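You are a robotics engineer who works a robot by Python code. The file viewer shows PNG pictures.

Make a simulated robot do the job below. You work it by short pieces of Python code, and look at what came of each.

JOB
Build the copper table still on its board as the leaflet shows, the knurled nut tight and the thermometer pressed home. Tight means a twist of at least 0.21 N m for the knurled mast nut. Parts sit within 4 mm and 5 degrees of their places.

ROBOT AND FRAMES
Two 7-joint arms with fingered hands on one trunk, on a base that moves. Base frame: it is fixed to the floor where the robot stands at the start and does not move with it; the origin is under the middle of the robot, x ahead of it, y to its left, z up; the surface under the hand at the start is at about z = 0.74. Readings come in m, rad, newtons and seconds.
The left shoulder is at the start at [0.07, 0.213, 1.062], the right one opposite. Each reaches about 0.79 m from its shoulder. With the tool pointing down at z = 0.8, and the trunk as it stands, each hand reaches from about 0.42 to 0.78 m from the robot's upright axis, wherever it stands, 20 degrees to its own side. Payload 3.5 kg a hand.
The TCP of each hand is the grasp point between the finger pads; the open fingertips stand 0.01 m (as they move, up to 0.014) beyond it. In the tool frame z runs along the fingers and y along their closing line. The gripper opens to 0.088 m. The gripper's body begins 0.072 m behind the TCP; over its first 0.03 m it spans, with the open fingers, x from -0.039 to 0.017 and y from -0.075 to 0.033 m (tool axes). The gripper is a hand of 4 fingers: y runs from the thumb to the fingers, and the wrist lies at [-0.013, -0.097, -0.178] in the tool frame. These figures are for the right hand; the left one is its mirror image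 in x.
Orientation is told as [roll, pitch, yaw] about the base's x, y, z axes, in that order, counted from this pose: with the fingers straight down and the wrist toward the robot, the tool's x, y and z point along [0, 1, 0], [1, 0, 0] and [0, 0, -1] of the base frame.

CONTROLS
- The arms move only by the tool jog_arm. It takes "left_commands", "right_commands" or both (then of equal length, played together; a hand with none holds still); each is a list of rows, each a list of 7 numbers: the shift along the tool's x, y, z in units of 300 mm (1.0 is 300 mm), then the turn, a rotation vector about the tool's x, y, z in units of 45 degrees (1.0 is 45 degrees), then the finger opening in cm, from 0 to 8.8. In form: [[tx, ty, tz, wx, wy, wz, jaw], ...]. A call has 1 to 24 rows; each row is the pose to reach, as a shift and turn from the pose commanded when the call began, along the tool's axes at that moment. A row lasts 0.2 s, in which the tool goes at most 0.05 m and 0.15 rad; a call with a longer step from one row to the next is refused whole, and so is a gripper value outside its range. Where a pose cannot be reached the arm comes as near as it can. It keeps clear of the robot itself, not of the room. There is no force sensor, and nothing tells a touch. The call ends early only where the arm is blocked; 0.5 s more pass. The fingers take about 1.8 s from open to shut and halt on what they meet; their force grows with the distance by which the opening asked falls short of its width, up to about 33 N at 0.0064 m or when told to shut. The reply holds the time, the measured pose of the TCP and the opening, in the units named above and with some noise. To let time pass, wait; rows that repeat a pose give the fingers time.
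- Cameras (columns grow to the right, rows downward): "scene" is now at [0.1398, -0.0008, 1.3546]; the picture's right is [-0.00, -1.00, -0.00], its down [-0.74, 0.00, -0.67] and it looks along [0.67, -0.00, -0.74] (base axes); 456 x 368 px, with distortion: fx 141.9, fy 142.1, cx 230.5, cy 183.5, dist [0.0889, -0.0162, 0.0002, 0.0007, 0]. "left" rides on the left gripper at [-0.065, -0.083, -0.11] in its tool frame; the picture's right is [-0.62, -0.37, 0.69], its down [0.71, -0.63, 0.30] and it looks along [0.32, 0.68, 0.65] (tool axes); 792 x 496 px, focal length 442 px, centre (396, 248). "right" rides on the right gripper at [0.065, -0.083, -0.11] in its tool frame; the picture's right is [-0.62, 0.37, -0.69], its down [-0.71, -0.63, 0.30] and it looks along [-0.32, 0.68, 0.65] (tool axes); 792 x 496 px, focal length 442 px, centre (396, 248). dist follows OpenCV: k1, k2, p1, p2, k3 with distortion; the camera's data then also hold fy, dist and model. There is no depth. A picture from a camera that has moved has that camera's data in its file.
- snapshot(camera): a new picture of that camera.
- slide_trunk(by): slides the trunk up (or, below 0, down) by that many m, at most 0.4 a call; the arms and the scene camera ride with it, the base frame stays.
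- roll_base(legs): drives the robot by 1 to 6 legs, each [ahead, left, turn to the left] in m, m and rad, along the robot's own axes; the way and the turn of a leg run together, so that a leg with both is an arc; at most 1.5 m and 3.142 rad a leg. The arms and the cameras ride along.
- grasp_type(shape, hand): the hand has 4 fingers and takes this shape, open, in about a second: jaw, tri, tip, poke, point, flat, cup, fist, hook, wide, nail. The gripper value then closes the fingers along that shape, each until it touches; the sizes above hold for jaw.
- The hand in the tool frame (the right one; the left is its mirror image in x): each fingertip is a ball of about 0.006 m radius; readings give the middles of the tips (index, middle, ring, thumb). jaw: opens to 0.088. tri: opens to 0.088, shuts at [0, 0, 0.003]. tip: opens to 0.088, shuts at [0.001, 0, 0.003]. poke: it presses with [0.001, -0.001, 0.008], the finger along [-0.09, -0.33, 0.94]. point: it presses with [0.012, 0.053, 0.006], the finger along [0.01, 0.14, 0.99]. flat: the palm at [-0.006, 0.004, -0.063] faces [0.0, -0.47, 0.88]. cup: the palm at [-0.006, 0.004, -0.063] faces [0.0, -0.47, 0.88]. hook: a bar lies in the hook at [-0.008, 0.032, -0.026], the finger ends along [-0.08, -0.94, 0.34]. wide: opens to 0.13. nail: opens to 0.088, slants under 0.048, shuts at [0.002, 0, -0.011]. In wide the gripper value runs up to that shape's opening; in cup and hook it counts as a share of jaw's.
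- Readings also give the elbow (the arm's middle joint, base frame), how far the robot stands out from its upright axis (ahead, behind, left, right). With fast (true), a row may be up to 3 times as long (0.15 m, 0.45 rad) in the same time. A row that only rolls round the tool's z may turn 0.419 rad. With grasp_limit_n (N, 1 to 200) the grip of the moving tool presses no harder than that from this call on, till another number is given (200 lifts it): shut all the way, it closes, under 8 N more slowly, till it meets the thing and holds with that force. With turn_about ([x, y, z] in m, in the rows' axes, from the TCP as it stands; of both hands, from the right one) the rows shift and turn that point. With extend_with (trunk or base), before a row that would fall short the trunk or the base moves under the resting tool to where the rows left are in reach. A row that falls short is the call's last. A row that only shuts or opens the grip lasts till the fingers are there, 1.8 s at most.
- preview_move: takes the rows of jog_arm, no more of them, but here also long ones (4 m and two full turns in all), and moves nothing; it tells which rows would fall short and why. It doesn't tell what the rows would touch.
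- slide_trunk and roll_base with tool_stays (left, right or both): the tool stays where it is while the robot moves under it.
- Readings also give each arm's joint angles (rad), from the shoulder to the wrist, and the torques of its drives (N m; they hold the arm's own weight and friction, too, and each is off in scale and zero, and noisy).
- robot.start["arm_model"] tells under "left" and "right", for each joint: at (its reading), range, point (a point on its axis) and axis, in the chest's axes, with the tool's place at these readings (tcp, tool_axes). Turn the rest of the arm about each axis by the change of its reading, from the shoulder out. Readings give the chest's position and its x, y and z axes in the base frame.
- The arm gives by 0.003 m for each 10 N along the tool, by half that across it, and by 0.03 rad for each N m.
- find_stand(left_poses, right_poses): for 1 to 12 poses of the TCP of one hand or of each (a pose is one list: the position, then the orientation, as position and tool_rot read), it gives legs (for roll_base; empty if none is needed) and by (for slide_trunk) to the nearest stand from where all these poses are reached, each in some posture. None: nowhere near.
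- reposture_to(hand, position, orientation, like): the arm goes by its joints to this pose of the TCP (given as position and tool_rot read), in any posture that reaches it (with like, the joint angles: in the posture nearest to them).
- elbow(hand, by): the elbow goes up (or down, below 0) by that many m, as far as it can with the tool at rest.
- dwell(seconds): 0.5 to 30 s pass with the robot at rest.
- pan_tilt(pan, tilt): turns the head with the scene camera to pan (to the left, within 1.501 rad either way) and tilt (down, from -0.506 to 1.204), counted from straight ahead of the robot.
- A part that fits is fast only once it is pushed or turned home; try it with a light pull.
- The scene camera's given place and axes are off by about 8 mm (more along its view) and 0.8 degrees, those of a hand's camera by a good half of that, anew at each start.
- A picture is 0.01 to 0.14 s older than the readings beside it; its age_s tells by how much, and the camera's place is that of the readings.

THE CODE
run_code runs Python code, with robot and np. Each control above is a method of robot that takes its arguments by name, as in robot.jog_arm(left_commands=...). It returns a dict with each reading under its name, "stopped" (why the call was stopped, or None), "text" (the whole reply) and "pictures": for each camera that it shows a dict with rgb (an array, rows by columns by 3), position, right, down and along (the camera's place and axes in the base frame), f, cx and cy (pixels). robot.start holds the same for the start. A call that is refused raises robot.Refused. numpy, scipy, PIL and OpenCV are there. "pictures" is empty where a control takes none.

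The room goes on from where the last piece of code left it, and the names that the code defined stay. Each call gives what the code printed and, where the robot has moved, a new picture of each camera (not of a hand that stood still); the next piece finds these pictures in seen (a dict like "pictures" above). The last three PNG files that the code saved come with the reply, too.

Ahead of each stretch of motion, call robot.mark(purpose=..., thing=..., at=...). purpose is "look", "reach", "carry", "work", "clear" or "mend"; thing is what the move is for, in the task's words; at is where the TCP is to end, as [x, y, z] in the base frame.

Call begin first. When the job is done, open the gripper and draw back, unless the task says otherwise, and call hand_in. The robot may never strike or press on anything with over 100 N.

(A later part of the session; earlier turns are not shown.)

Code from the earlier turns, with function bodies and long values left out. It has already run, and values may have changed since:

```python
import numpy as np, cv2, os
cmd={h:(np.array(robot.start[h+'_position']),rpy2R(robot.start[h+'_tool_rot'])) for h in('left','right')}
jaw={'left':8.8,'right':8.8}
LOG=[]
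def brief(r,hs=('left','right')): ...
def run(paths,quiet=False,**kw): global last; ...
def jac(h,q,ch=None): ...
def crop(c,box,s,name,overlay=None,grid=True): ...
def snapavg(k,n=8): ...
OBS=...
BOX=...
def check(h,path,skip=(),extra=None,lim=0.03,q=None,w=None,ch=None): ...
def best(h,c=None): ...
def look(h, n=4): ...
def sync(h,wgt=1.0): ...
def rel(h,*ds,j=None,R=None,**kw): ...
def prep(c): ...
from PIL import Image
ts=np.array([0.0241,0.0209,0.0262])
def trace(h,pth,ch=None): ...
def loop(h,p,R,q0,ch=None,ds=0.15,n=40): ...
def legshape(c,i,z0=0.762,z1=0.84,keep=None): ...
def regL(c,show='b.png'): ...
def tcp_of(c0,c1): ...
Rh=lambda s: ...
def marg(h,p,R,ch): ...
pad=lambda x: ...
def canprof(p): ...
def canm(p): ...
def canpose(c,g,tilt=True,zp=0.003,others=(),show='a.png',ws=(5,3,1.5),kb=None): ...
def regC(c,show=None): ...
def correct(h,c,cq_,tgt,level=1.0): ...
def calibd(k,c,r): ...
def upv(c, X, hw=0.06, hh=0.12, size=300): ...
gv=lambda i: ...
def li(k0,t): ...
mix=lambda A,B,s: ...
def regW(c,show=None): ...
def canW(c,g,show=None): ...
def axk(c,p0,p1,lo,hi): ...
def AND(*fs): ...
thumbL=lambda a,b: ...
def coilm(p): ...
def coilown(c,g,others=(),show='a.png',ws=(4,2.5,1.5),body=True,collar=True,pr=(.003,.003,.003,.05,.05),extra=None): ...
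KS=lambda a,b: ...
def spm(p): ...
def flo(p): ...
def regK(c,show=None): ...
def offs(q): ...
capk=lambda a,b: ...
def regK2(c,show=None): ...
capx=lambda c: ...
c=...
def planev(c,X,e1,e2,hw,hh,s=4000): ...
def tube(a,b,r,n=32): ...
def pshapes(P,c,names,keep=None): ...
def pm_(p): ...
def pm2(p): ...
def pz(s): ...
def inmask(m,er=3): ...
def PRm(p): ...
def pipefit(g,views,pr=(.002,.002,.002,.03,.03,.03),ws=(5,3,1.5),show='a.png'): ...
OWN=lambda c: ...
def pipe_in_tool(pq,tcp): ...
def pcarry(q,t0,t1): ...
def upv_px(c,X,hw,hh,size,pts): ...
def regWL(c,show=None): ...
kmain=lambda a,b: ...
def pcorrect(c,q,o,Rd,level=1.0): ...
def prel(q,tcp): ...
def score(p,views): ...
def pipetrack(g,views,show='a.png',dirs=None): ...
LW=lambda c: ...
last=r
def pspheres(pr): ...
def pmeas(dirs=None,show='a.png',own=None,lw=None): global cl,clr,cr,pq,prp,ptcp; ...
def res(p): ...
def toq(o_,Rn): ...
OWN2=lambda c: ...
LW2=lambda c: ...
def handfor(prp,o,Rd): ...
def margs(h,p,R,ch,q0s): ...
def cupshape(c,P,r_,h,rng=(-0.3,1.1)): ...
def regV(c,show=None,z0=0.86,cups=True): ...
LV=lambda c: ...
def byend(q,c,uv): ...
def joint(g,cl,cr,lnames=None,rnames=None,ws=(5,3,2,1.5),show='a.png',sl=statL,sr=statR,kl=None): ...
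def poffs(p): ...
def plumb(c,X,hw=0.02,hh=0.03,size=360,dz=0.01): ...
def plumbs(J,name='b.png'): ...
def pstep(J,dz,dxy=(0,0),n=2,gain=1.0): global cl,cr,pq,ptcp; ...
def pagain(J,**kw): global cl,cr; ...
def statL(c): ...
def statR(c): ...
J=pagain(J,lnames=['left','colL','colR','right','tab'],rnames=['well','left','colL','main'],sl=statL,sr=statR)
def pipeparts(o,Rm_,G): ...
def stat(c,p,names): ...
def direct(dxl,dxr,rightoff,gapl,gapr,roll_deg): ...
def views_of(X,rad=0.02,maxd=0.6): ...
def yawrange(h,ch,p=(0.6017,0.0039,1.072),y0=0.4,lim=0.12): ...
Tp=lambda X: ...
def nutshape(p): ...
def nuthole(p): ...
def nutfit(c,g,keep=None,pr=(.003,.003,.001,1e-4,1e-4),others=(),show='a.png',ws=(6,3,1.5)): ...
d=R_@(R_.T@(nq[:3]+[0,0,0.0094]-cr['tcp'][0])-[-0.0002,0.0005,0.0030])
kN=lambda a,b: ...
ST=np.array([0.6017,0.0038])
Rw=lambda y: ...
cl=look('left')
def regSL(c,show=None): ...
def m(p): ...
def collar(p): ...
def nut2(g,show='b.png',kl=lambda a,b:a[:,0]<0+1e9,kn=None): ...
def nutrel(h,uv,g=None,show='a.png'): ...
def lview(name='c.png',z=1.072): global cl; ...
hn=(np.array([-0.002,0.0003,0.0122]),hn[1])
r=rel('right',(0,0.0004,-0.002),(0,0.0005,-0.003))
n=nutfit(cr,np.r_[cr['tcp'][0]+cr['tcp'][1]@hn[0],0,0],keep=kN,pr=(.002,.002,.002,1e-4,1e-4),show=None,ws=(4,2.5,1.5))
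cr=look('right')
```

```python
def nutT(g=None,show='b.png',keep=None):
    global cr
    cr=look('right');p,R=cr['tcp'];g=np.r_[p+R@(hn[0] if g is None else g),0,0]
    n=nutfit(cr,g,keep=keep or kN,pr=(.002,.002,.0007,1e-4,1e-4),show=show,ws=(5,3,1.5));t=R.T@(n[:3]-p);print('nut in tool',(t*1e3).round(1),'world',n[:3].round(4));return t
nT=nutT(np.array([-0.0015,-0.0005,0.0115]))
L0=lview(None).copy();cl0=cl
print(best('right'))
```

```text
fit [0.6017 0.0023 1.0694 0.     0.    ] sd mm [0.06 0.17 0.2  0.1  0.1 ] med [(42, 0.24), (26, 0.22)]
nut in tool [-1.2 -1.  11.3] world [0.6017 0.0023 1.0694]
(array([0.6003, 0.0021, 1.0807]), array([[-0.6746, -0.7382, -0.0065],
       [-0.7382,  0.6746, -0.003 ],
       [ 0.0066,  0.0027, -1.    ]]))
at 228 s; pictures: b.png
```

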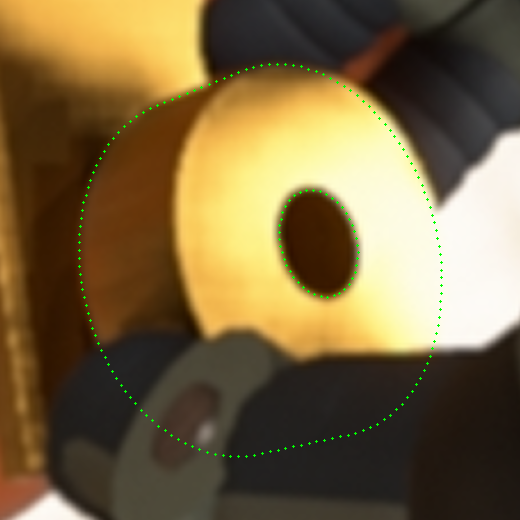

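```python
def yawof(R): return float(np.arctan2(R[1,1],R[0,1]))
def turnpath(y1,dz=0,dxy=(0,0),rstep=0.14,j=None,nt=None):
    nt=np.r_[(nT if nt is None else nt)[:2],0];p0,R0=cmd['right'];y0=YAW;A=p0+R0@nt
    n=int(np.ceil(abs(y1-y0)/rstep))+1;w=np.ones(n);w[0]=w[-1]=0.5;s=np.cumsum(w)/w.sum()
    return [(A+np.r_[dxy,dz]*t-Rw(y0+(y1-y0)*t)@nt,Rw(y0+(y1-y0)*t),jaw['right'] if j is None else j) for t in s]
YAW=2.4
print(yawof(cmd['right'][1]))
robot.mark(purpose='work',thing='knurled mast nut',at=[0.6017,0.0038,1.078])
r=run({'right':turnpath(1.5,-0.0003)});YAW=1.5
print(r['right_fingertips'])
L1=lview('a.png');nT1=nutT(nT)
Image.fromarray(np.hstack([L0,L1])).resize((1350,495)).save('a.png')
```

```text
2.4
t 230.3 stopped None
right [0.5989, 0.0043, 1.0798] [0.001, -0.004, 1.5] w 0.0204 err mm [ 1.4 -0.5 -1.2] q [2.496, 0.641, 0.75, 1.861, 0.37, -0.752, -1.492] tq [12.42, -3.38, 4.63, -4.51, -1.21, 0.24, -0.02]
[[0.0073, 0.0137, 0.0033], [-0.0075, 0.0162, 0.003], [-0.0218, -0.0033, -0.0563], [-0.0003, -0.0166, 0.002]]
fit [ 0.6001  0.0025  1.0691  0.     -0.    ] sd mm [0.1  0.15 0.17 0.1  0.1 ] med [(47, 0.19), (26, 0.72)]
nut in tool [-0.9 -1.3 11. ] world [0.6001 0.0025 1.0691]
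at 230 s; pictures: scene, right, b.png, a.png
```

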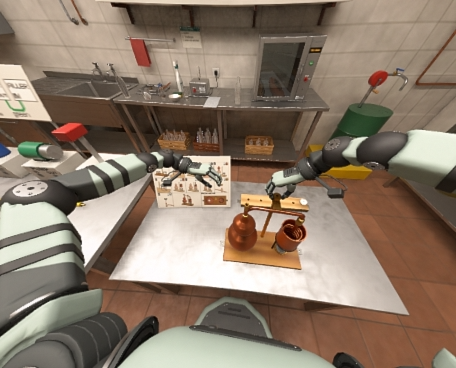

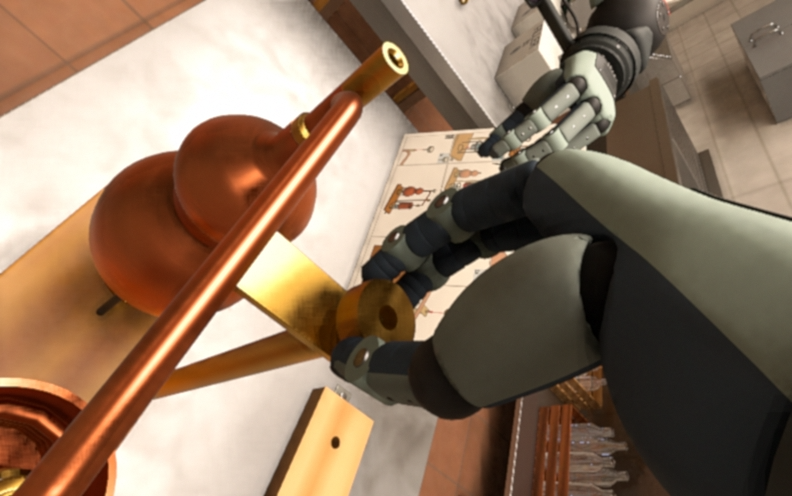

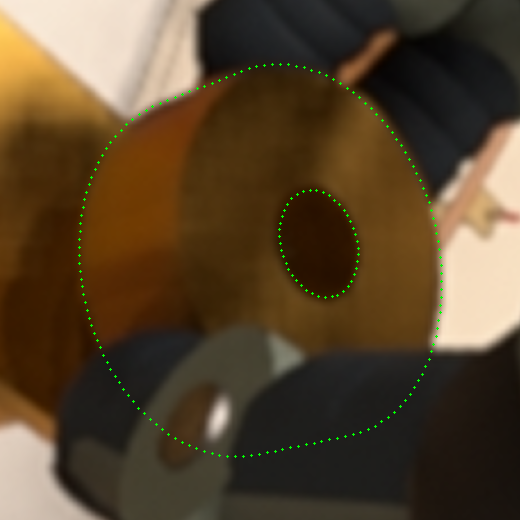

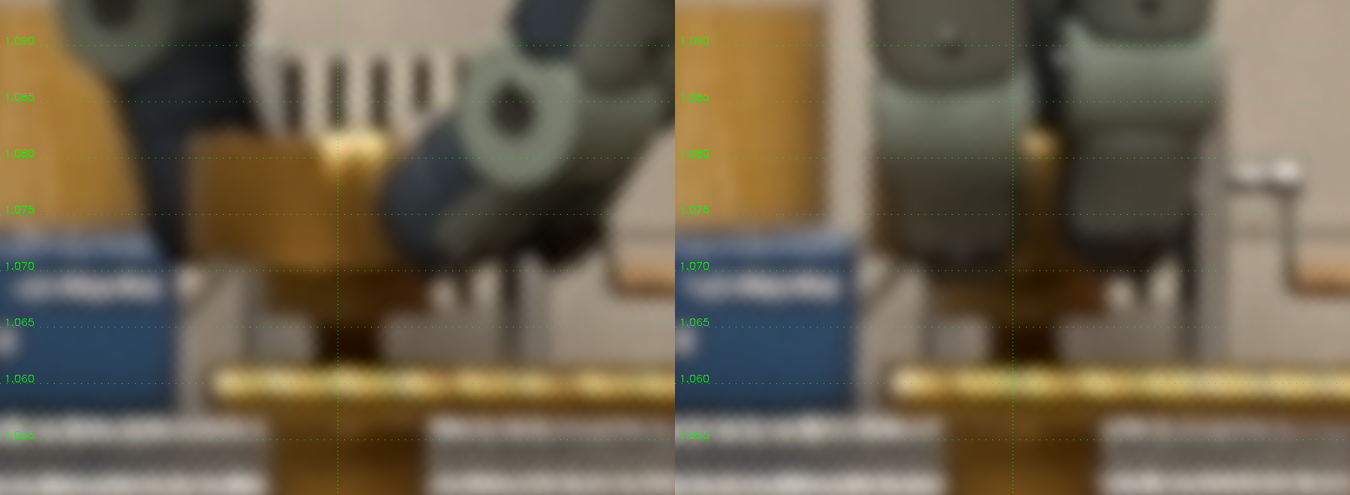

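```python
r=run({'right':turnpath(0.3,-0.0004)});YAW=0.3
print(r['right_fingertips'])
L2=lview(None);nT1=nutT(nT)
Image.fromarray(np.hstack([L0,L2])).resize((1350,495)).save('a.png')
```

```text
t 232.8 stopped None
right [0.6003, 0.0069, 1.0799] [0.004, -0.003, 0.299] w 0.0203 err mm [ 1.1  1.7 -0.7] q [2.667, 0.503, 0.845, 2.199, 0.768, -0.066, -0.23] tq [10.23, -1.15, 2.89, -6.32, 0.3, 1.2, 0.06]
[[0.0073, 0.0137, 0.0033], [-0.0075, 0.0162, 0.003], [-0.0218, -0.0033, -0.0563], [0.0002, -0.0177, 0.0019]]
fit [ 0.5997  0.0045  1.0701  0.     -0.    ] sd mm [0.16 0.05 0.17 0.1  0.1 ] med [(48, 0.16), (26, 0.73)]
nut in tool [-0.8 -1.6 11.3] world [0.5997 0.0045 1.0701]
at 233 s; pictures: scene, right, b.png, a.png
```

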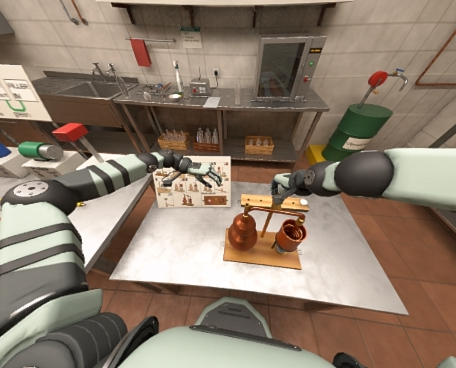

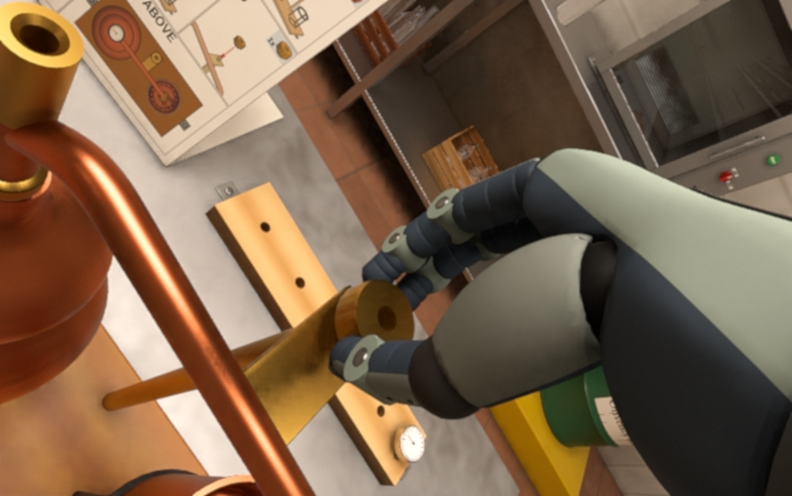

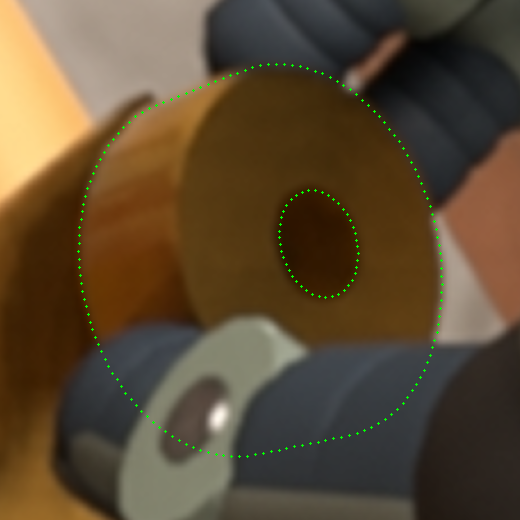

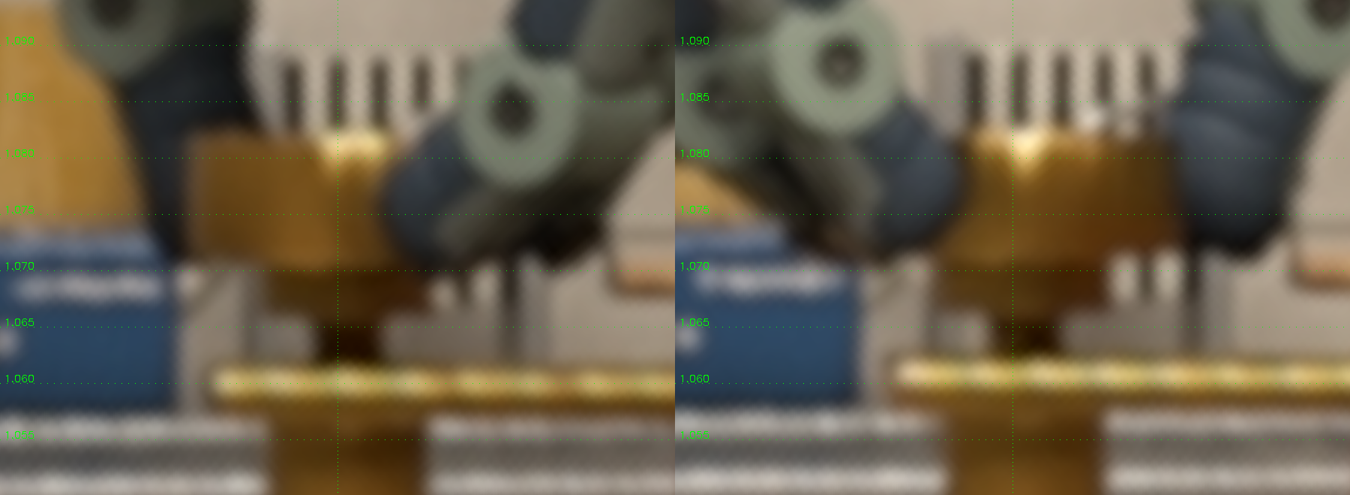

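```python
r=run({'right':turnpath(-0.9,-0.0005)});YAW=-0.9
print(r['right_fingertips'])
def lv2(n=6,z=1.068):
    c=dict(cl0);c['rgb']=snapavg('left',n)['rgb'];return upv(c,[*ST,z],0.03,0.018,900)
L3=lview(None);nT1=nutT(nT)
Image.fromarray(np.hstack([L0,L3])).resize((1350,495)).save('a.png')
```

```text
t 235.3 stopped None
right [0.602, 0.005, 1.0802] [0.002, -0.003, -0.905] w 0.0204 err mm [1.8 1.3 0.1] q [2.635, -0.056, 0.878, 1.895, 1.244, -0.494, 0.89] tq [10.46, 4.04, 0.03, -4.27, 1.54, 0.14, 0.07]
[[0.0073, 0.0137, 0.0033], [-0.008, 0.0167, 0.0031], [-0.0218, -0.0033, -0.0563], [0.0002, -0.0177, 0.0019]]
fit [ 0.6015  0.0058  1.0697 -0.     -0.    ] sd mm [0.04 0.16 0.16 0.1  0.1 ] med [(47, 0.1), (26, 0.54)]
nut in tool [-1.3 -2.  10.9] world [0.6015 0.0058 1.0697]
at 235 s; pictures: scene, right, b.png, a.png
```

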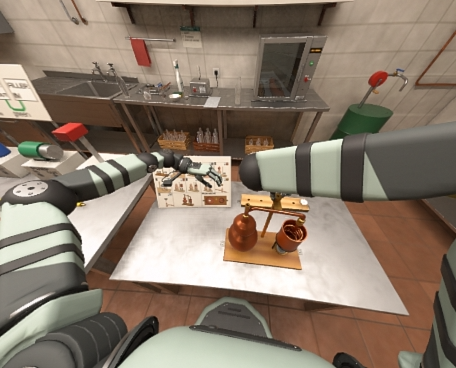

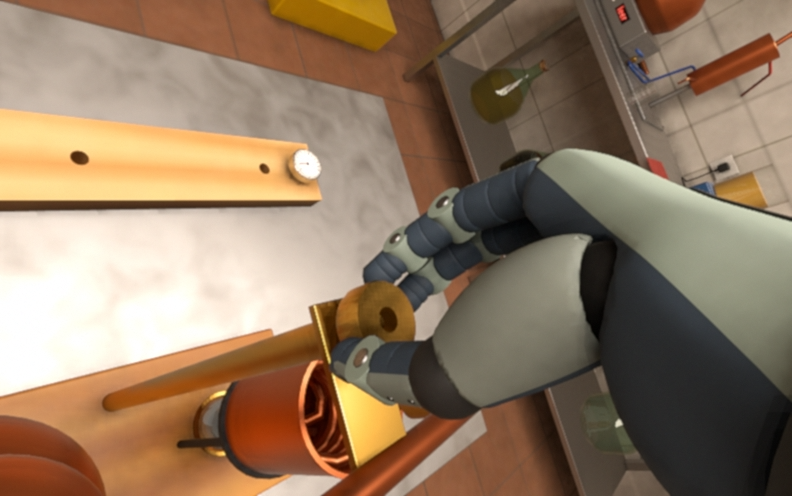

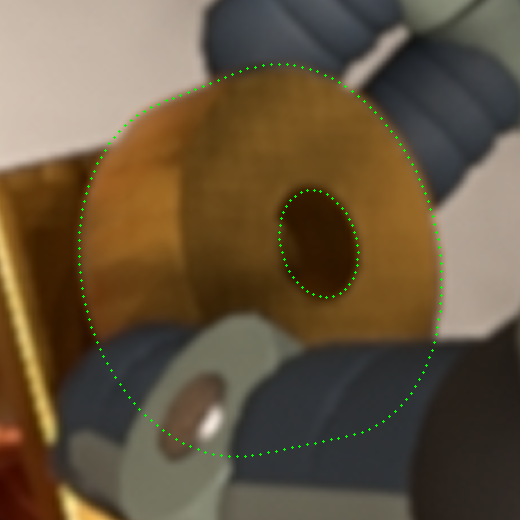

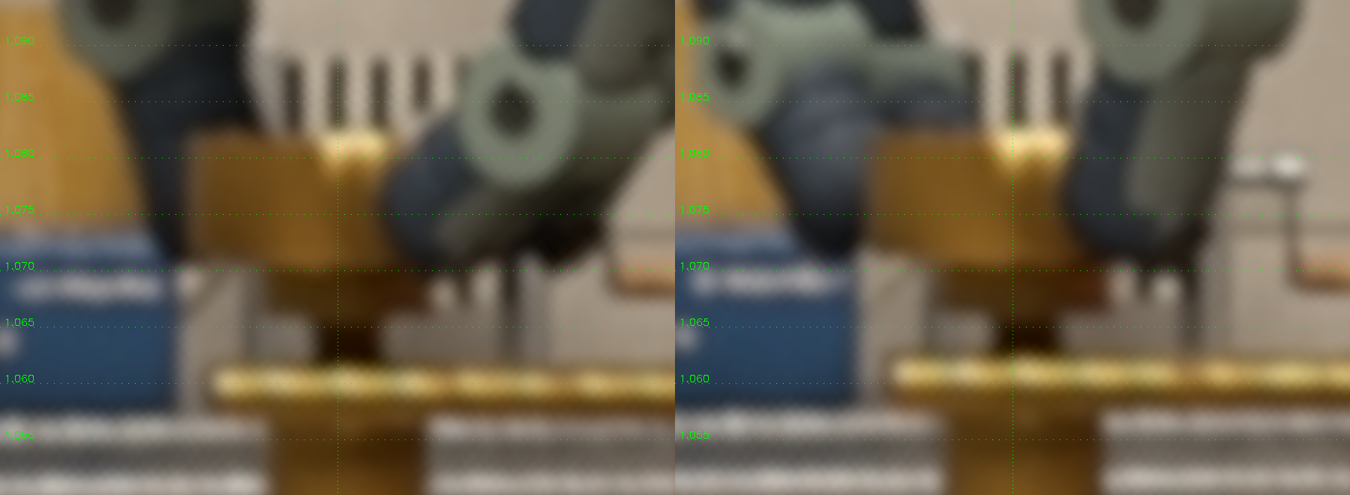

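```python
print(OBS.keys(), BOX.keys())
p=turnpath(2.7,0,j=3.8,nt=np.array([-0.001,-0.0015,0]))
p=[(a+np.array([0.002,0.001,-0.004]),b,c) for a,b,c in p]
check('right',p,skip=('stud',),w=0.038)
for y in (-1.2,-1.4,-1.6):
    p=turnpath(y,0,j=3.8);p=[(a+np.array([0.002,0.001,-0.004]),b,c) for a,b,c in p];check('right',p,skip=('stud',),w=0.038)
print(last["right joints allow a turn about the tool's z of"])
def rollrows(dy,rstep=0.25,j=0):
    n=int(np.ceil(abs(dy)/rstep))+1;w=np.ones(n);w[0]=w[-1]=0.5;s=np.cumsum(w)/w.sum()
    return [[0,0,0,0,0,float(-dy*t/(np.pi/4)),j] for t in s]
try:
    r=robot.preview_move(right_commands=rollrows(3.6,j=3.8));print(r['text'])
except Exception as e: print(e)
def gapm(show=None):
    t=lv2().astype(float);g=t.mean(2)
    return t
T0=upv(cl0,[*ST,1.068],0.03,0.018,900);T1=lv2()
Image.fromarray(np.vstack([T0,T1])).save('a.png')
for T in (T0,T1):
    g=T.astype(float).mean(2)
    print(g[230:440:6,530:550].mean(1).round())
```

```text
dict_keys(['mast', 'ringL', 'ringR', 'lamp', 'pot', 'potneck', 'helm', 'helmtop', 'thermo', 'table', 'legL1', 'legL2', 'legL3', 'legR1', 'legR2', 'legR3', 'glass', 'can', 'coiltop', 'well', 'stud', 'pipe0', 'pipe1', 'pipe2', 'pipe3', 'pipe4', 'pipe5', 'pipe6', 'pipe7', 'pipe8', 'pipe9', 'pipe10', 'pipe11', 'pipe12', 'pipe13', 'pipe14', 'pipe15', 'pipe16', 'pipe17', 'pipe18', 'pipe19', 'pipe20']) dict_keys(['board', 'rack', 'tab'])
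rows 27 ik err 0.0 limit margin 0.26 q end [ 2.37  0.18  0.48  1.4  -0.02 -1.56 -2.31] [('pipe7', 7, 'middle', 26), ('tab', 7, 'index', 24), ('pipe6', 8, 'middle', 26), ('pipe9', 8, 'index', 26), ('pipe8', 9, 'middle', 26), ('pipe10', 9, 'index', 26), ('pipe5', 12, 'middle', 25), ('pipe11', 12, 'index', 26), ('pipe12', 15, 'thumb', 9), ('pipe4', 16, 'middle', 24), ('mast', 17, 'thumb', 23), ('pipe13', 18, 'thumb', 10), ('pipe3', 22, 'middle', 24), ('pipe14', 23, 'thumb', 11), ('pipe15', 27, 'thumb', 12), ('pipe2', 28, 'middle', 23)]
rows 4 ik err 0.0 limit margin 0.2 q end [ 2.61 -0.19  0.78  1.74  1.27 -0.7   1.03] [('tab', 9, 'index', 1), ('mast', 19, 'thumb', 3), ('pipe7', 22, 'thumb', 0), ('pipe8', 23, 'thumb', 0), ('pipe6', 23, 'thumb', 0), ('pipe9', 25, 'thumb', 0), ('pipe5', 26, 'thumb', 0), ('pipe10', 28, 'thumb', 0), ('pipe4', 29, 'thumb', 0)]
rows 5 ik err 0.0 limit margin 0.13 q end [ 2.59 -0.28  0.7   1.63  1.29 -0.85  1.1 ] [('tab', 9, 'index', 1), ('mast', 19, 'thumb', 4), ('pipe7', 23, 'thumb', 0), ('pipe8', 23, 'thumb', 0), ('pipe6', 23, 'thumb', 0), ('pipe9', 25, 'thumb', 0), ('pipe5', 26, 'thumb', 0), ('pipe10', 29, 'thumb', 0), ('pipe4', 29, 'thumb', 0)]
rows 6 ik err 0.0001 limit margin 0.04 q end [ 2.56 -0.36  0.59  1.52  1.31 -1.02  1.15] [('tab', 9, 'index', 1), ('mast', 19, 'thumb', 5), ('pipe7', 23, 'thumb', 0), ('pipe8', 23, 'thumb', 0), ('pipe6', 24, 'thumb', 0), ('pipe9', 25, 'thumb', 0), ('pipe5', 26, 'thumb', 0), ('pipe13', 28, 'middle', 5), ('pipe10', 29, 'thumb', 0), ('pipe14', 29, 'middle', 5), ('pipe4', 29, 'thumb', 0), ('pipe12', 29, 'middle', 5)]
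[0.524, -4.538]
every row is in reach
right fingertips at the last pose, as now bent (base frame): [[0.587, 0.003, 1.077], [0.592, 0.017, 1.077], [0.614, 0.021, 1.135], [0.619, -0.005, 1.077]]
[ 29.  29.  29.  30.  31.  32.  32.  33.  33.  37.  45.  57.  71.  83.  91.  94.  94.  92.  91.  89.  85.  80.  78.  87. 108. 133. 153. 157. 144. 119.  93.
  74.  65.  63.  63.]
[ 32.  31.  30.  30.  32.  34.  36.  38.  38.  37.  37.  39.  47.  59.  74.  86.  94.  98.  99.  97.  95.  91.  89.  97. 115. 138. 156. 159. 146. 120.  92.
  72.  63.  61.  61.]
at 235 s; pictures: scene, a.png
```

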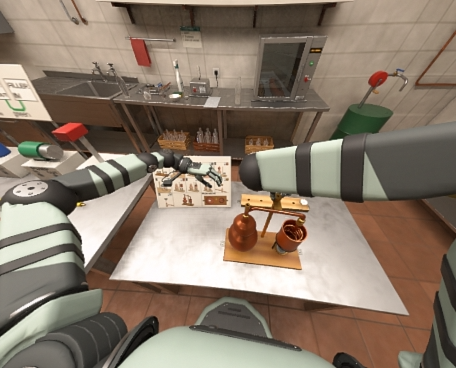

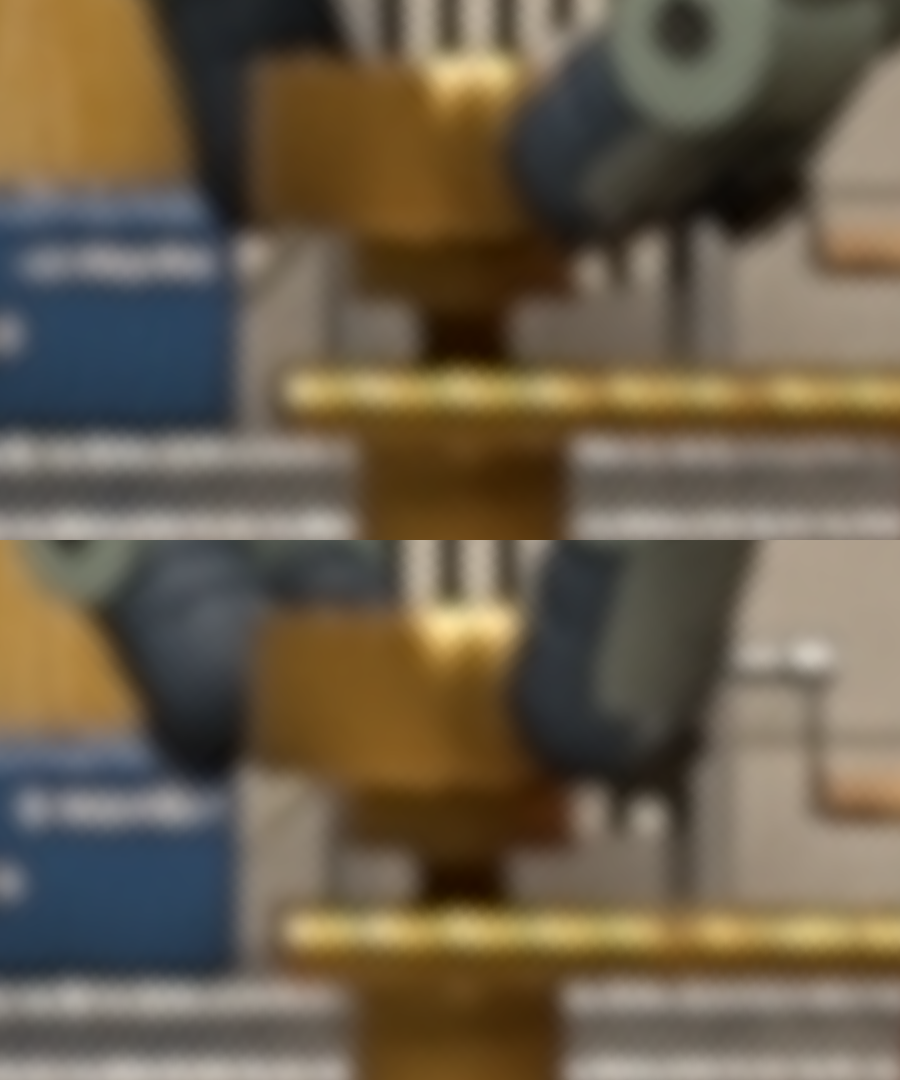

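```python
NT=np.array([-0.001,-0.0015,0.])
def spin(y1,j,dz=0,dxy=(0,0),rstep=0.24,pre=False,post=None,**kw):
    global last,YAW
    p0,R0=cmd['right'];dy=y1-YAW
    n=int(np.ceil(abs(dy)/rstep))+1;w=np.ones(n);w[0]=w[-1]=0.5;s=np.cumsum(w)/w.sum();d=np.r_[dxy,dz]
    rows=[[*map(float,R0.T@d*t/0.3),0,0,float(-dy*t/(np.pi/4)),j] for t in s]
    if pre: rows=[[0,0,0,0,0,0,j]]+rows
    if post is not None: rows+=[rows[-1],rows[-1][:6]+[post]]
    r=robot.jog_arm(right_commands=rows,turn_about=list(map(float,NT)),**kw);last=r
    cmd['right']=(p0+R0@NT+d-Rw(y1)@NT,Rw(y1));jaw['right']=j if post is None else post;YAW=y1
    for k,c in r['pictures'].items(): LOG.append((k,c,r))
    if r['stopped']: print('STOPPED',r['text'][:600])
    brief(r,('right',));print(r['right_fingertips']);return r
def gapv(name='a.png'):
    T=lv2();g=T.astype(float).mean(2)
    if name: Image.fromarray(np.vstack([T0,T])).resize((600,720)).save(name)
    print(g[230:440:6,530:550].mean(1).round());return T
robot.mark(purpose='work',thing='knurled mast nut',at=[0.6017,0.0038,1.078])
try:
    r=spin(2.6,3.8,dz=-0.0006,pre=True)
except robot.Refused as e: print('refused',e)
T=gapv();nT1=nutT(nT)
```

```text
t 240.2 stopped None
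right [0.5987, 0.0048, 1.0777] [0.002, -0.001, 2.604] w 0.0377 err mm [ 2.   0.6 -1.8] q [2.389, 0.222, 0.51, 1.433, -0.014, -1.511, -2.218] tq [14.59, 0.29, 2.62, -4.74, -0.36, -0.26, 0.1]
[[0.0076, 0.0235, 0.0024], [-0.0077, 0.025, 0.0034], [-0.0206, -0.0057, -0.0466], [0.0003, -0.0258, 0.003]]
[ 47.  45.  41.  37.  33.  32.  31.  32.  33.  33.  33.  35.  42.  53.  67.  80.  88.  93.  95.  94.  91.  87.  83.  84.  96. 116. 136. 143. 135. 114.  90.
  71.  61.  58.  58.]
fit [0.6026 0.0015 1.0689 0.     0.    ] sd mm [0.08 0.14 0.16 0.1  0.1 ] med [(47, 0.19), (26, 0.35)]
nut in tool [ 0.5 -3.4  9.1] world [0.6026 0.0015 1.0689]
at 240 s; pictures: scene, right, a.png, b.png
```

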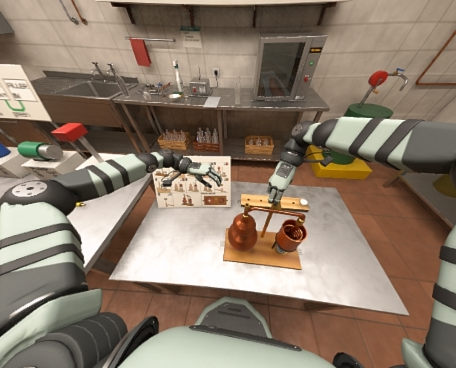

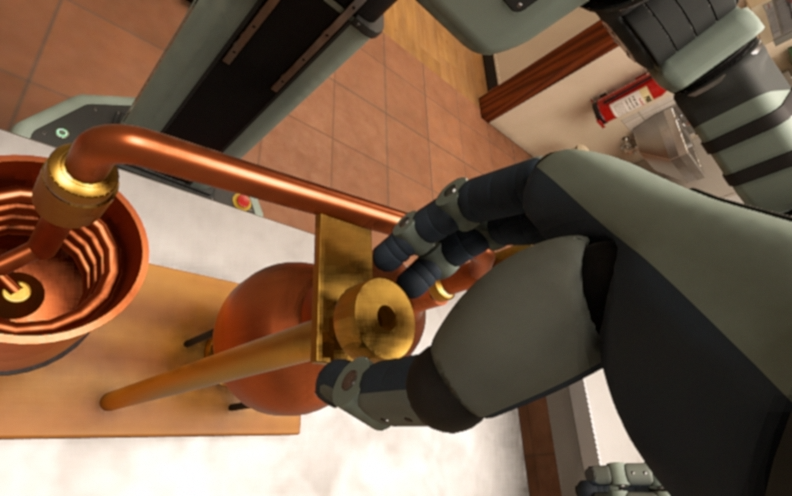

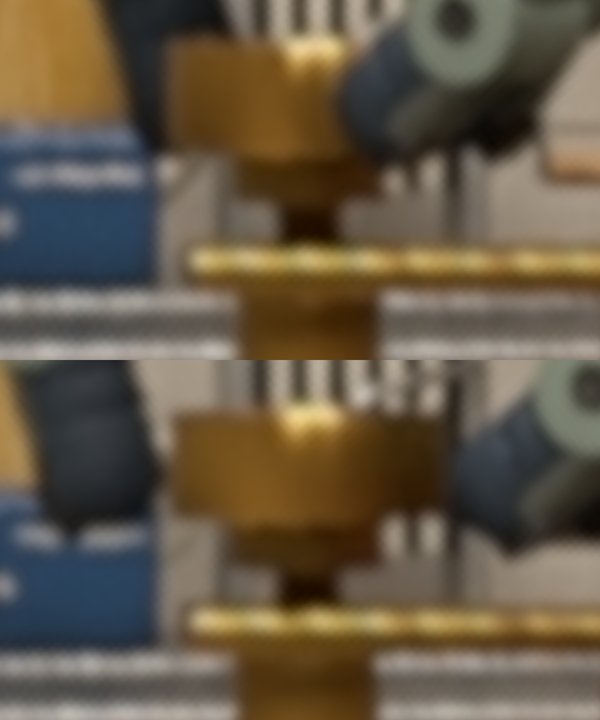

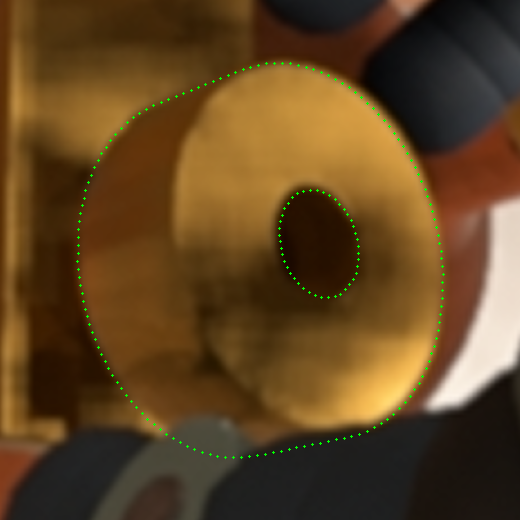

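```python
p0,R0=cmd['right']
r=run({'right':[(p0+R0@np.array([0,-0.0013,0]),R0,3.0),(p0+R0@np.array([0,-0.0015,0]),R0,3.0),(p0+R0@np.array([0,-0.0015,0]),R0,0.0)]},grasp_limit_n=10);print(r['right_fingertips'])
def ctr(r=None):
    F=np.array((r or last)['right_fingertips'])[[0,1,3],:2];A=2*(F[1:]-F[0]);b=(F[1:]**2).sum(1)-(F[0]**2).sum();c=np.linalg.solve(A,b);return c,np.linalg.norm(F[0]-c)
print(ctr())
nT1=nutT(nT1,show=None)
tn=nT1+np.array([-0.00125,0.00155,0.0022]);print('true nut in tool',tn)
NT=np.r_[np.clip(tn[:2],-0.002,0.002),0]
print('cmd axis',cmd['right'][0]+cmd['right'][1]@NT)
r=spin(-1.1,0.0,dz=-0.0017)
T=gapv();nT1=nutT(nT1);print(ctr())
```

```text
t 241.8 stopped None
right [0.6006, 0.0032, 1.0787] [0.001, -0.002, 2.6] w 0.0246 err mm [ 2.7 -0.2 -0.8] q [2.388, 0.223, 0.508, 1.428, -0.016, -1.515, -2.218] tq [14.65, -0.59, 2.83, -4.54, -0.53, -0.61, 0.09]
[[0.007, 0.0175, 0.0032], [-0.0073, 0.0165, 0.0031], [-0.0208, -0.0059, -0.053], [0.0001, -0.0177, 0.0027]]
(array([0.001 , 0.0004]), np.float64(0.018120616121533897))
fit [0.6022 0.0023 1.07   0.     0.    ] sd mm [0.15 0.07 0.17 0.1  0.1 ] med [(49, 0.22), (26, 0.55)]
nut in tool [ 0.5 -1.5  9.1] world [0.6022 0.0023 1.07  ]
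true nut in tool [-0.0008  0.0001  0.0113]
cmd axis [0.5983 0.0041 1.0795]
t 245.7 stopped None
right [0.6017, 0.0048, 1.0789] [0.003, -0.001, -1.098] w 0.0234 err mm [4.2 0.7 1.1] q [2.625, -0.145, 0.824, 1.805, 1.264, -0.627, 0.997] tq [10.99, 4.7, -0.94, -5.05, 1.31, 0.82, 0.2]
[[0.0071, 0.0159, 0.0032], [-0.0075, 0.0159, 0.003], [-0.0208, -0.0045, -0.0551], [0.0001, -0.0177, 0.0027]]
[ 36.  33.  30.  28.  28.  28.  29.  31.  33.  34.  34.  34.  35.  38.  45.  58.  72.  83.  90.  92.  91.  88.  86.  93. 109. 130. 147. 151. 140. 116.  91.
  71.  61.  59.  59.]
fit [ 0.601   0.0058  1.069  -0.     -0.    ] sd mm [0.1  0.13 0.16 0.1  0.1 ] med [(50, 0.13), (25, 0.49)]
nut in tool [ 0.5 -1.3  9.6] world [0.601  0.0058 1.069 ]
(array([-0.0002, -0.0001]), np.float64(0.01759422451008032))
at 246 s; pictures: scene, right, a.png, b.png
```

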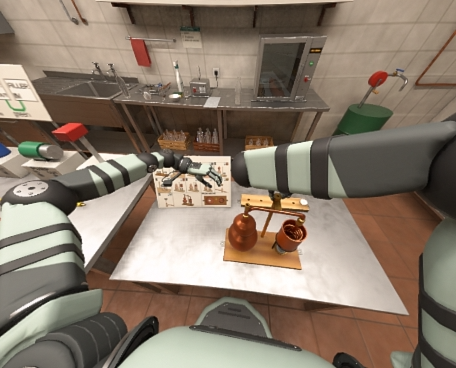

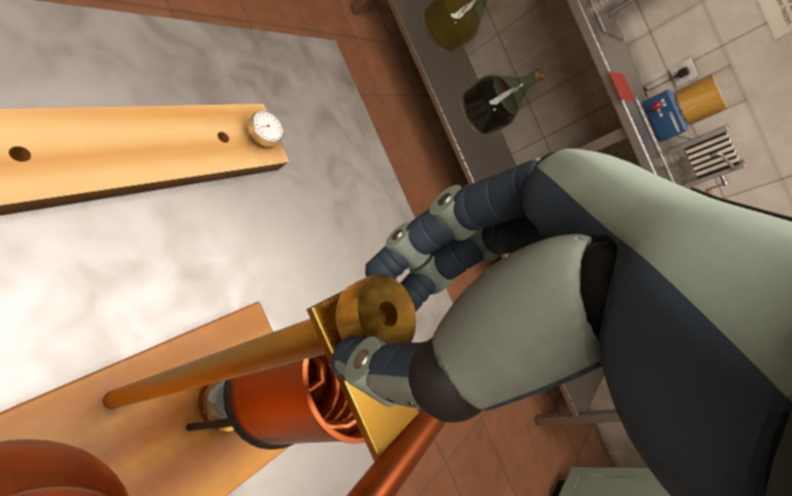

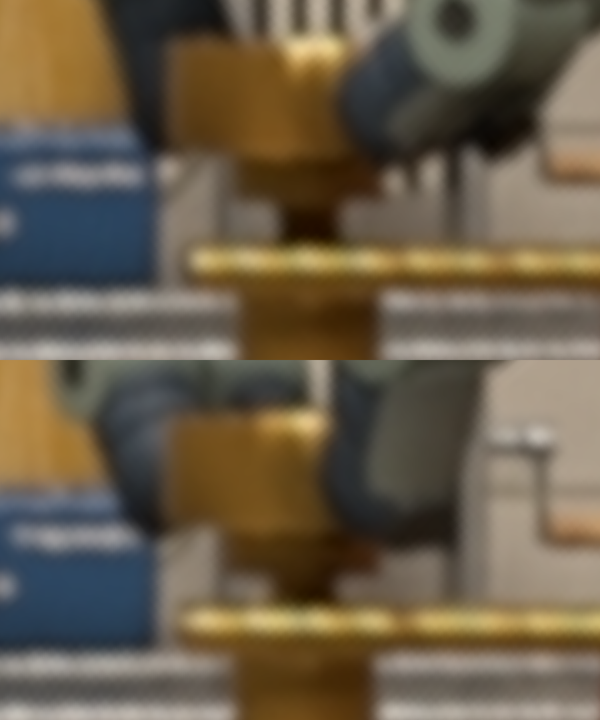

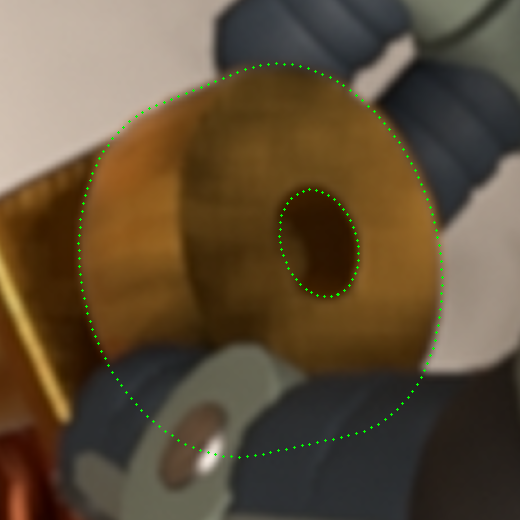

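```python
NT=np.zeros(3)
CA=np.array([0.5985,0.0037]);CB=np.array([0.5996,0.0032])
def cycle(lim=10,y0=2.6,y1=-1.1,dzr=0.0007,dzf=-0.0015,rs=0.27):
    spin(y0,3.8,dz=dzr,dxy=CA-cmd['right'][0][:2],pre=True,post=0.0,rstep=rs,grasp_limit_n=lim);print(ctr())
    spin(y1,0.0,dz=dzf,dxy=CB-cmd['right'][0][:2],rstep=rs);print(ctr())
cycle()
T=gapv();nT1=nutT(nT1,show=None)
```

```text
t 251.7 stopped None
right [0.6002, 0.003, 1.08] [0.004, -0.002, 2.6] w 0.0237 err mm [ 1.7 -0.7  1.5] q [2.388, 0.222, 0.492, 1.426, -0.084, -1.517, -2.166] tq [14.41, 0.23, 2.4, -4.96, -0.49, -0.35, 0.01]
[[0.0071, 0.0159, 0.0032], [-0.0074, 0.0167, 0.0022], [-0.0208, -0.0057, -0.0464], [-0.0005, -0.0188, 0.0026]]
(array([-0.0011, -0.0005]), np.float64(0.0183175974790651))
t 255.1 stopped None
right [0.601, 0.004, 1.0776] [0.003, -0.007, -1.099] w 0.0203 err mm [1.4 0.8 0.6] q [2.635, -0.145, 0.829, 1.82, 1.262, -0.627, 1.007] tq [9.38, 4.37, 0.58, -2.56, 0.72, -1.02, -0.08]
[[0.0083, 0.0146, 0.0026], [-0.0067, 0.0145, 0.0028], [-0.0206, -0.0031, -0.0554], [0.0021, -0.0168, 0.0019]]
(array([ 0.0009, -0.0003]), np.float64(0.01659285240640894))
[ 37.  34.  32.  29.  26.  25.  24.  23.  23.  25.  26.  26.  26.  25.  28.  35.  46.  57.  67.  71.  69.  68.  73.  91. 113. 130. 134. 125. 105.  83.  68.
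  62.  60.  60.  57.]
fit [ 0.5998  0.0057  1.0679 -0.     -0.    ] sd mm [0.09 0.13 0.16 0.1  0.1 ] med [(49, 0.13), (26, 0.77)]
nut in tool [ 1.2 -1.4  9.6] world [0.5998 0.0057 1.0679]
at 255 s; pictures: scene, right, a.png
```

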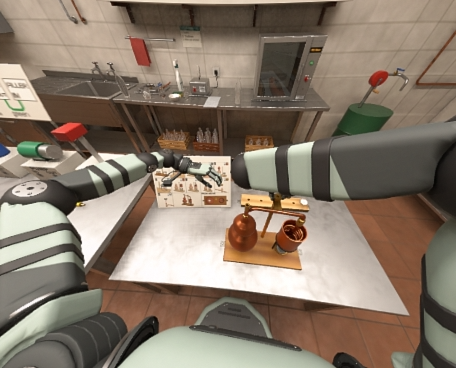

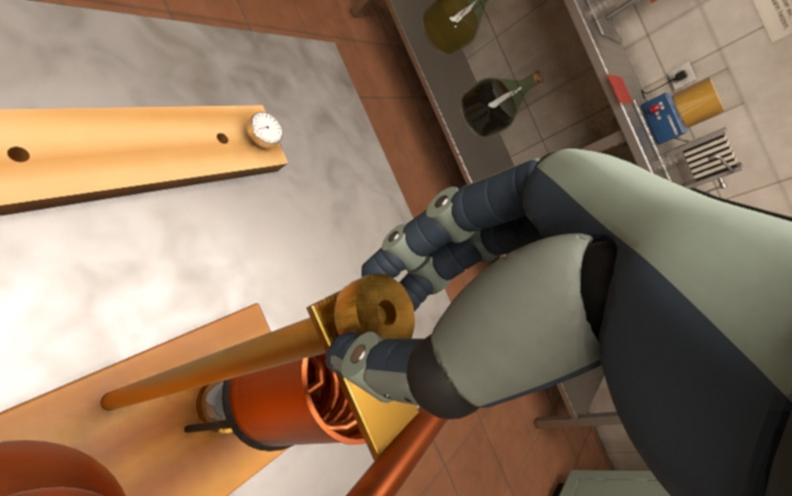

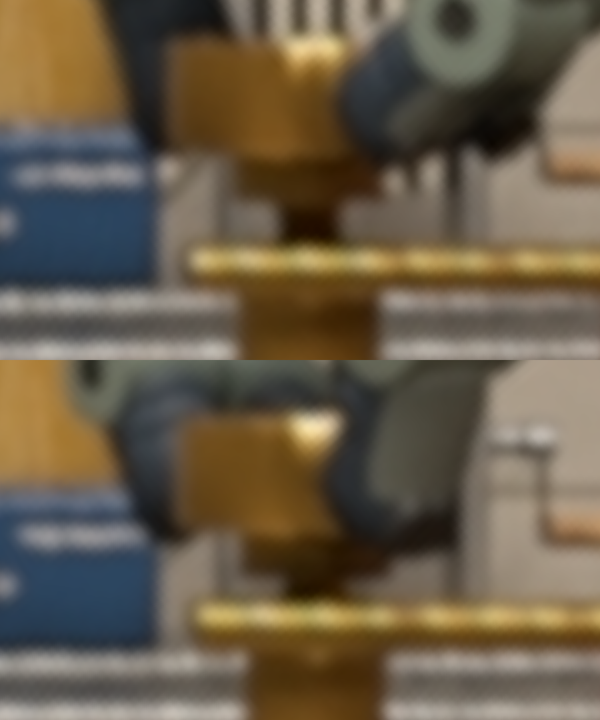

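```python
def tqavg(h='right',n=8):
    T=[];Q=[];P=[]
    for i in range(n):
        r=robot.snapshot(camera='scene');T.append(r[h+'_joint torques']);Q.append(r[h+'_joint angles']);P.append(r[h+'_position'])
    return np.mean(T,0),np.std(T,0),np.mean(Q,0),np.mean(P,0)
ta,ts,qa,pa=tqavg();print(ta,ts,qa,pa)
J=jac('right',qa);print(J.round(2))
prev=np.array([10.99,4.7,-0.94,-5.05,1.31,0.82,0.2])
d=ta-prev
print('F only (hand on world)',np.linalg.lstsq(J[:3].T,d,rcond=None)[:2])
print('wrench',np.linalg.lstsq(J.T,d,rcond=None)[:2])
c=look('left');Image.fromarray(np.hstack([cl0['rgb'][:,380:],c['rgb'][:,380:]])).save('b.png')
df=np.abs(cl0['rgb'].astype(int)-c['rgb'].astype(int)).clip(0,64)*4;Image.fromarray(df.clip(0,255).astype(np.uint8)).save('c.png')
```

```text
Traceback (most recent call last):
  File "code223", line 6, in <module>
    ta,ts,qa,pa=tqavg();print(ta,ts,qa,pa)
                ~~~~~^^
  File "code223", line 4, in tqavg
    r=robot.snapshot(camera='scene');T.append(r[h+'_joint torques']);Q.append(r[h+'_joint angles']);P.append(r[h+'_position'])
                                              ~^^^^^^^^^^^^^^^^^^^^
KeyError: 'right_joint torques'
at 255 s; pictures: none, as the robot has not moved
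```

```python
ta=np.array(last['right_joint torques']);qa=np.array(last['right_joint angles'])
J=jac('right',qa);print(J.round(2))
prev=np.array([10.99,4.7,-0.94,-5.05,1.31,0.82,0.2])
d=ta-prev
print('F only (hand on world)',np.linalg.lstsq(J[:3].T,d,rcond=None)[:2])
print('wrench',np.linalg.lstsq(J.T,d,rcond=None)[:2])
c=look('left');Image.fromarray(np.hstack([cl0['rgb'][:,380:],c['rgb'][:,380:]])).save('b.png')
df=np.abs(cl0['rgb'].astype(int)-c['rgb'].astype(int)).clip(0,64)*4;Image.fromarray(df.clip(0,255).astype(np.uint8)).save('c.png')
# free-air gravity model from the log
S=[];ids=set()
for k,cc,r in LOG:
    if id(r) in ids or 'right_joint torques' not in r: continue
    ids.add(id(r));S.append(r)
print(len(S))
```

```text
[[ 0.08  0.05 -0.11 -0.23 -0.02  0.19  0.03]
 [ 0.   -0.11  0.37 -0.17 -0.21 -0.    0.  ]
 [ 0.38  0.1  -0.   -0.18  0.1   0.06  0.01]
 [-0.    0.87  0.48 -0.69 -0.6  -0.17  0.28]
 [-1.   -0.    0.15  0.67 -0.32 -0.84 -0.54]
 [ 0.   -0.49  0.86  0.27 -0.73  0.51 -0.79]]
F only (hand on world) (array([-9.2753,  1.2114, -2.2176]), array([0.3592]))
wrench (array([-10.7867,  -0.7684,  -2.8567,   0.7249,  -0.3683,   0.4084]), array([0.]))
115
at 255 s; pictures: b.png, c.png
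```

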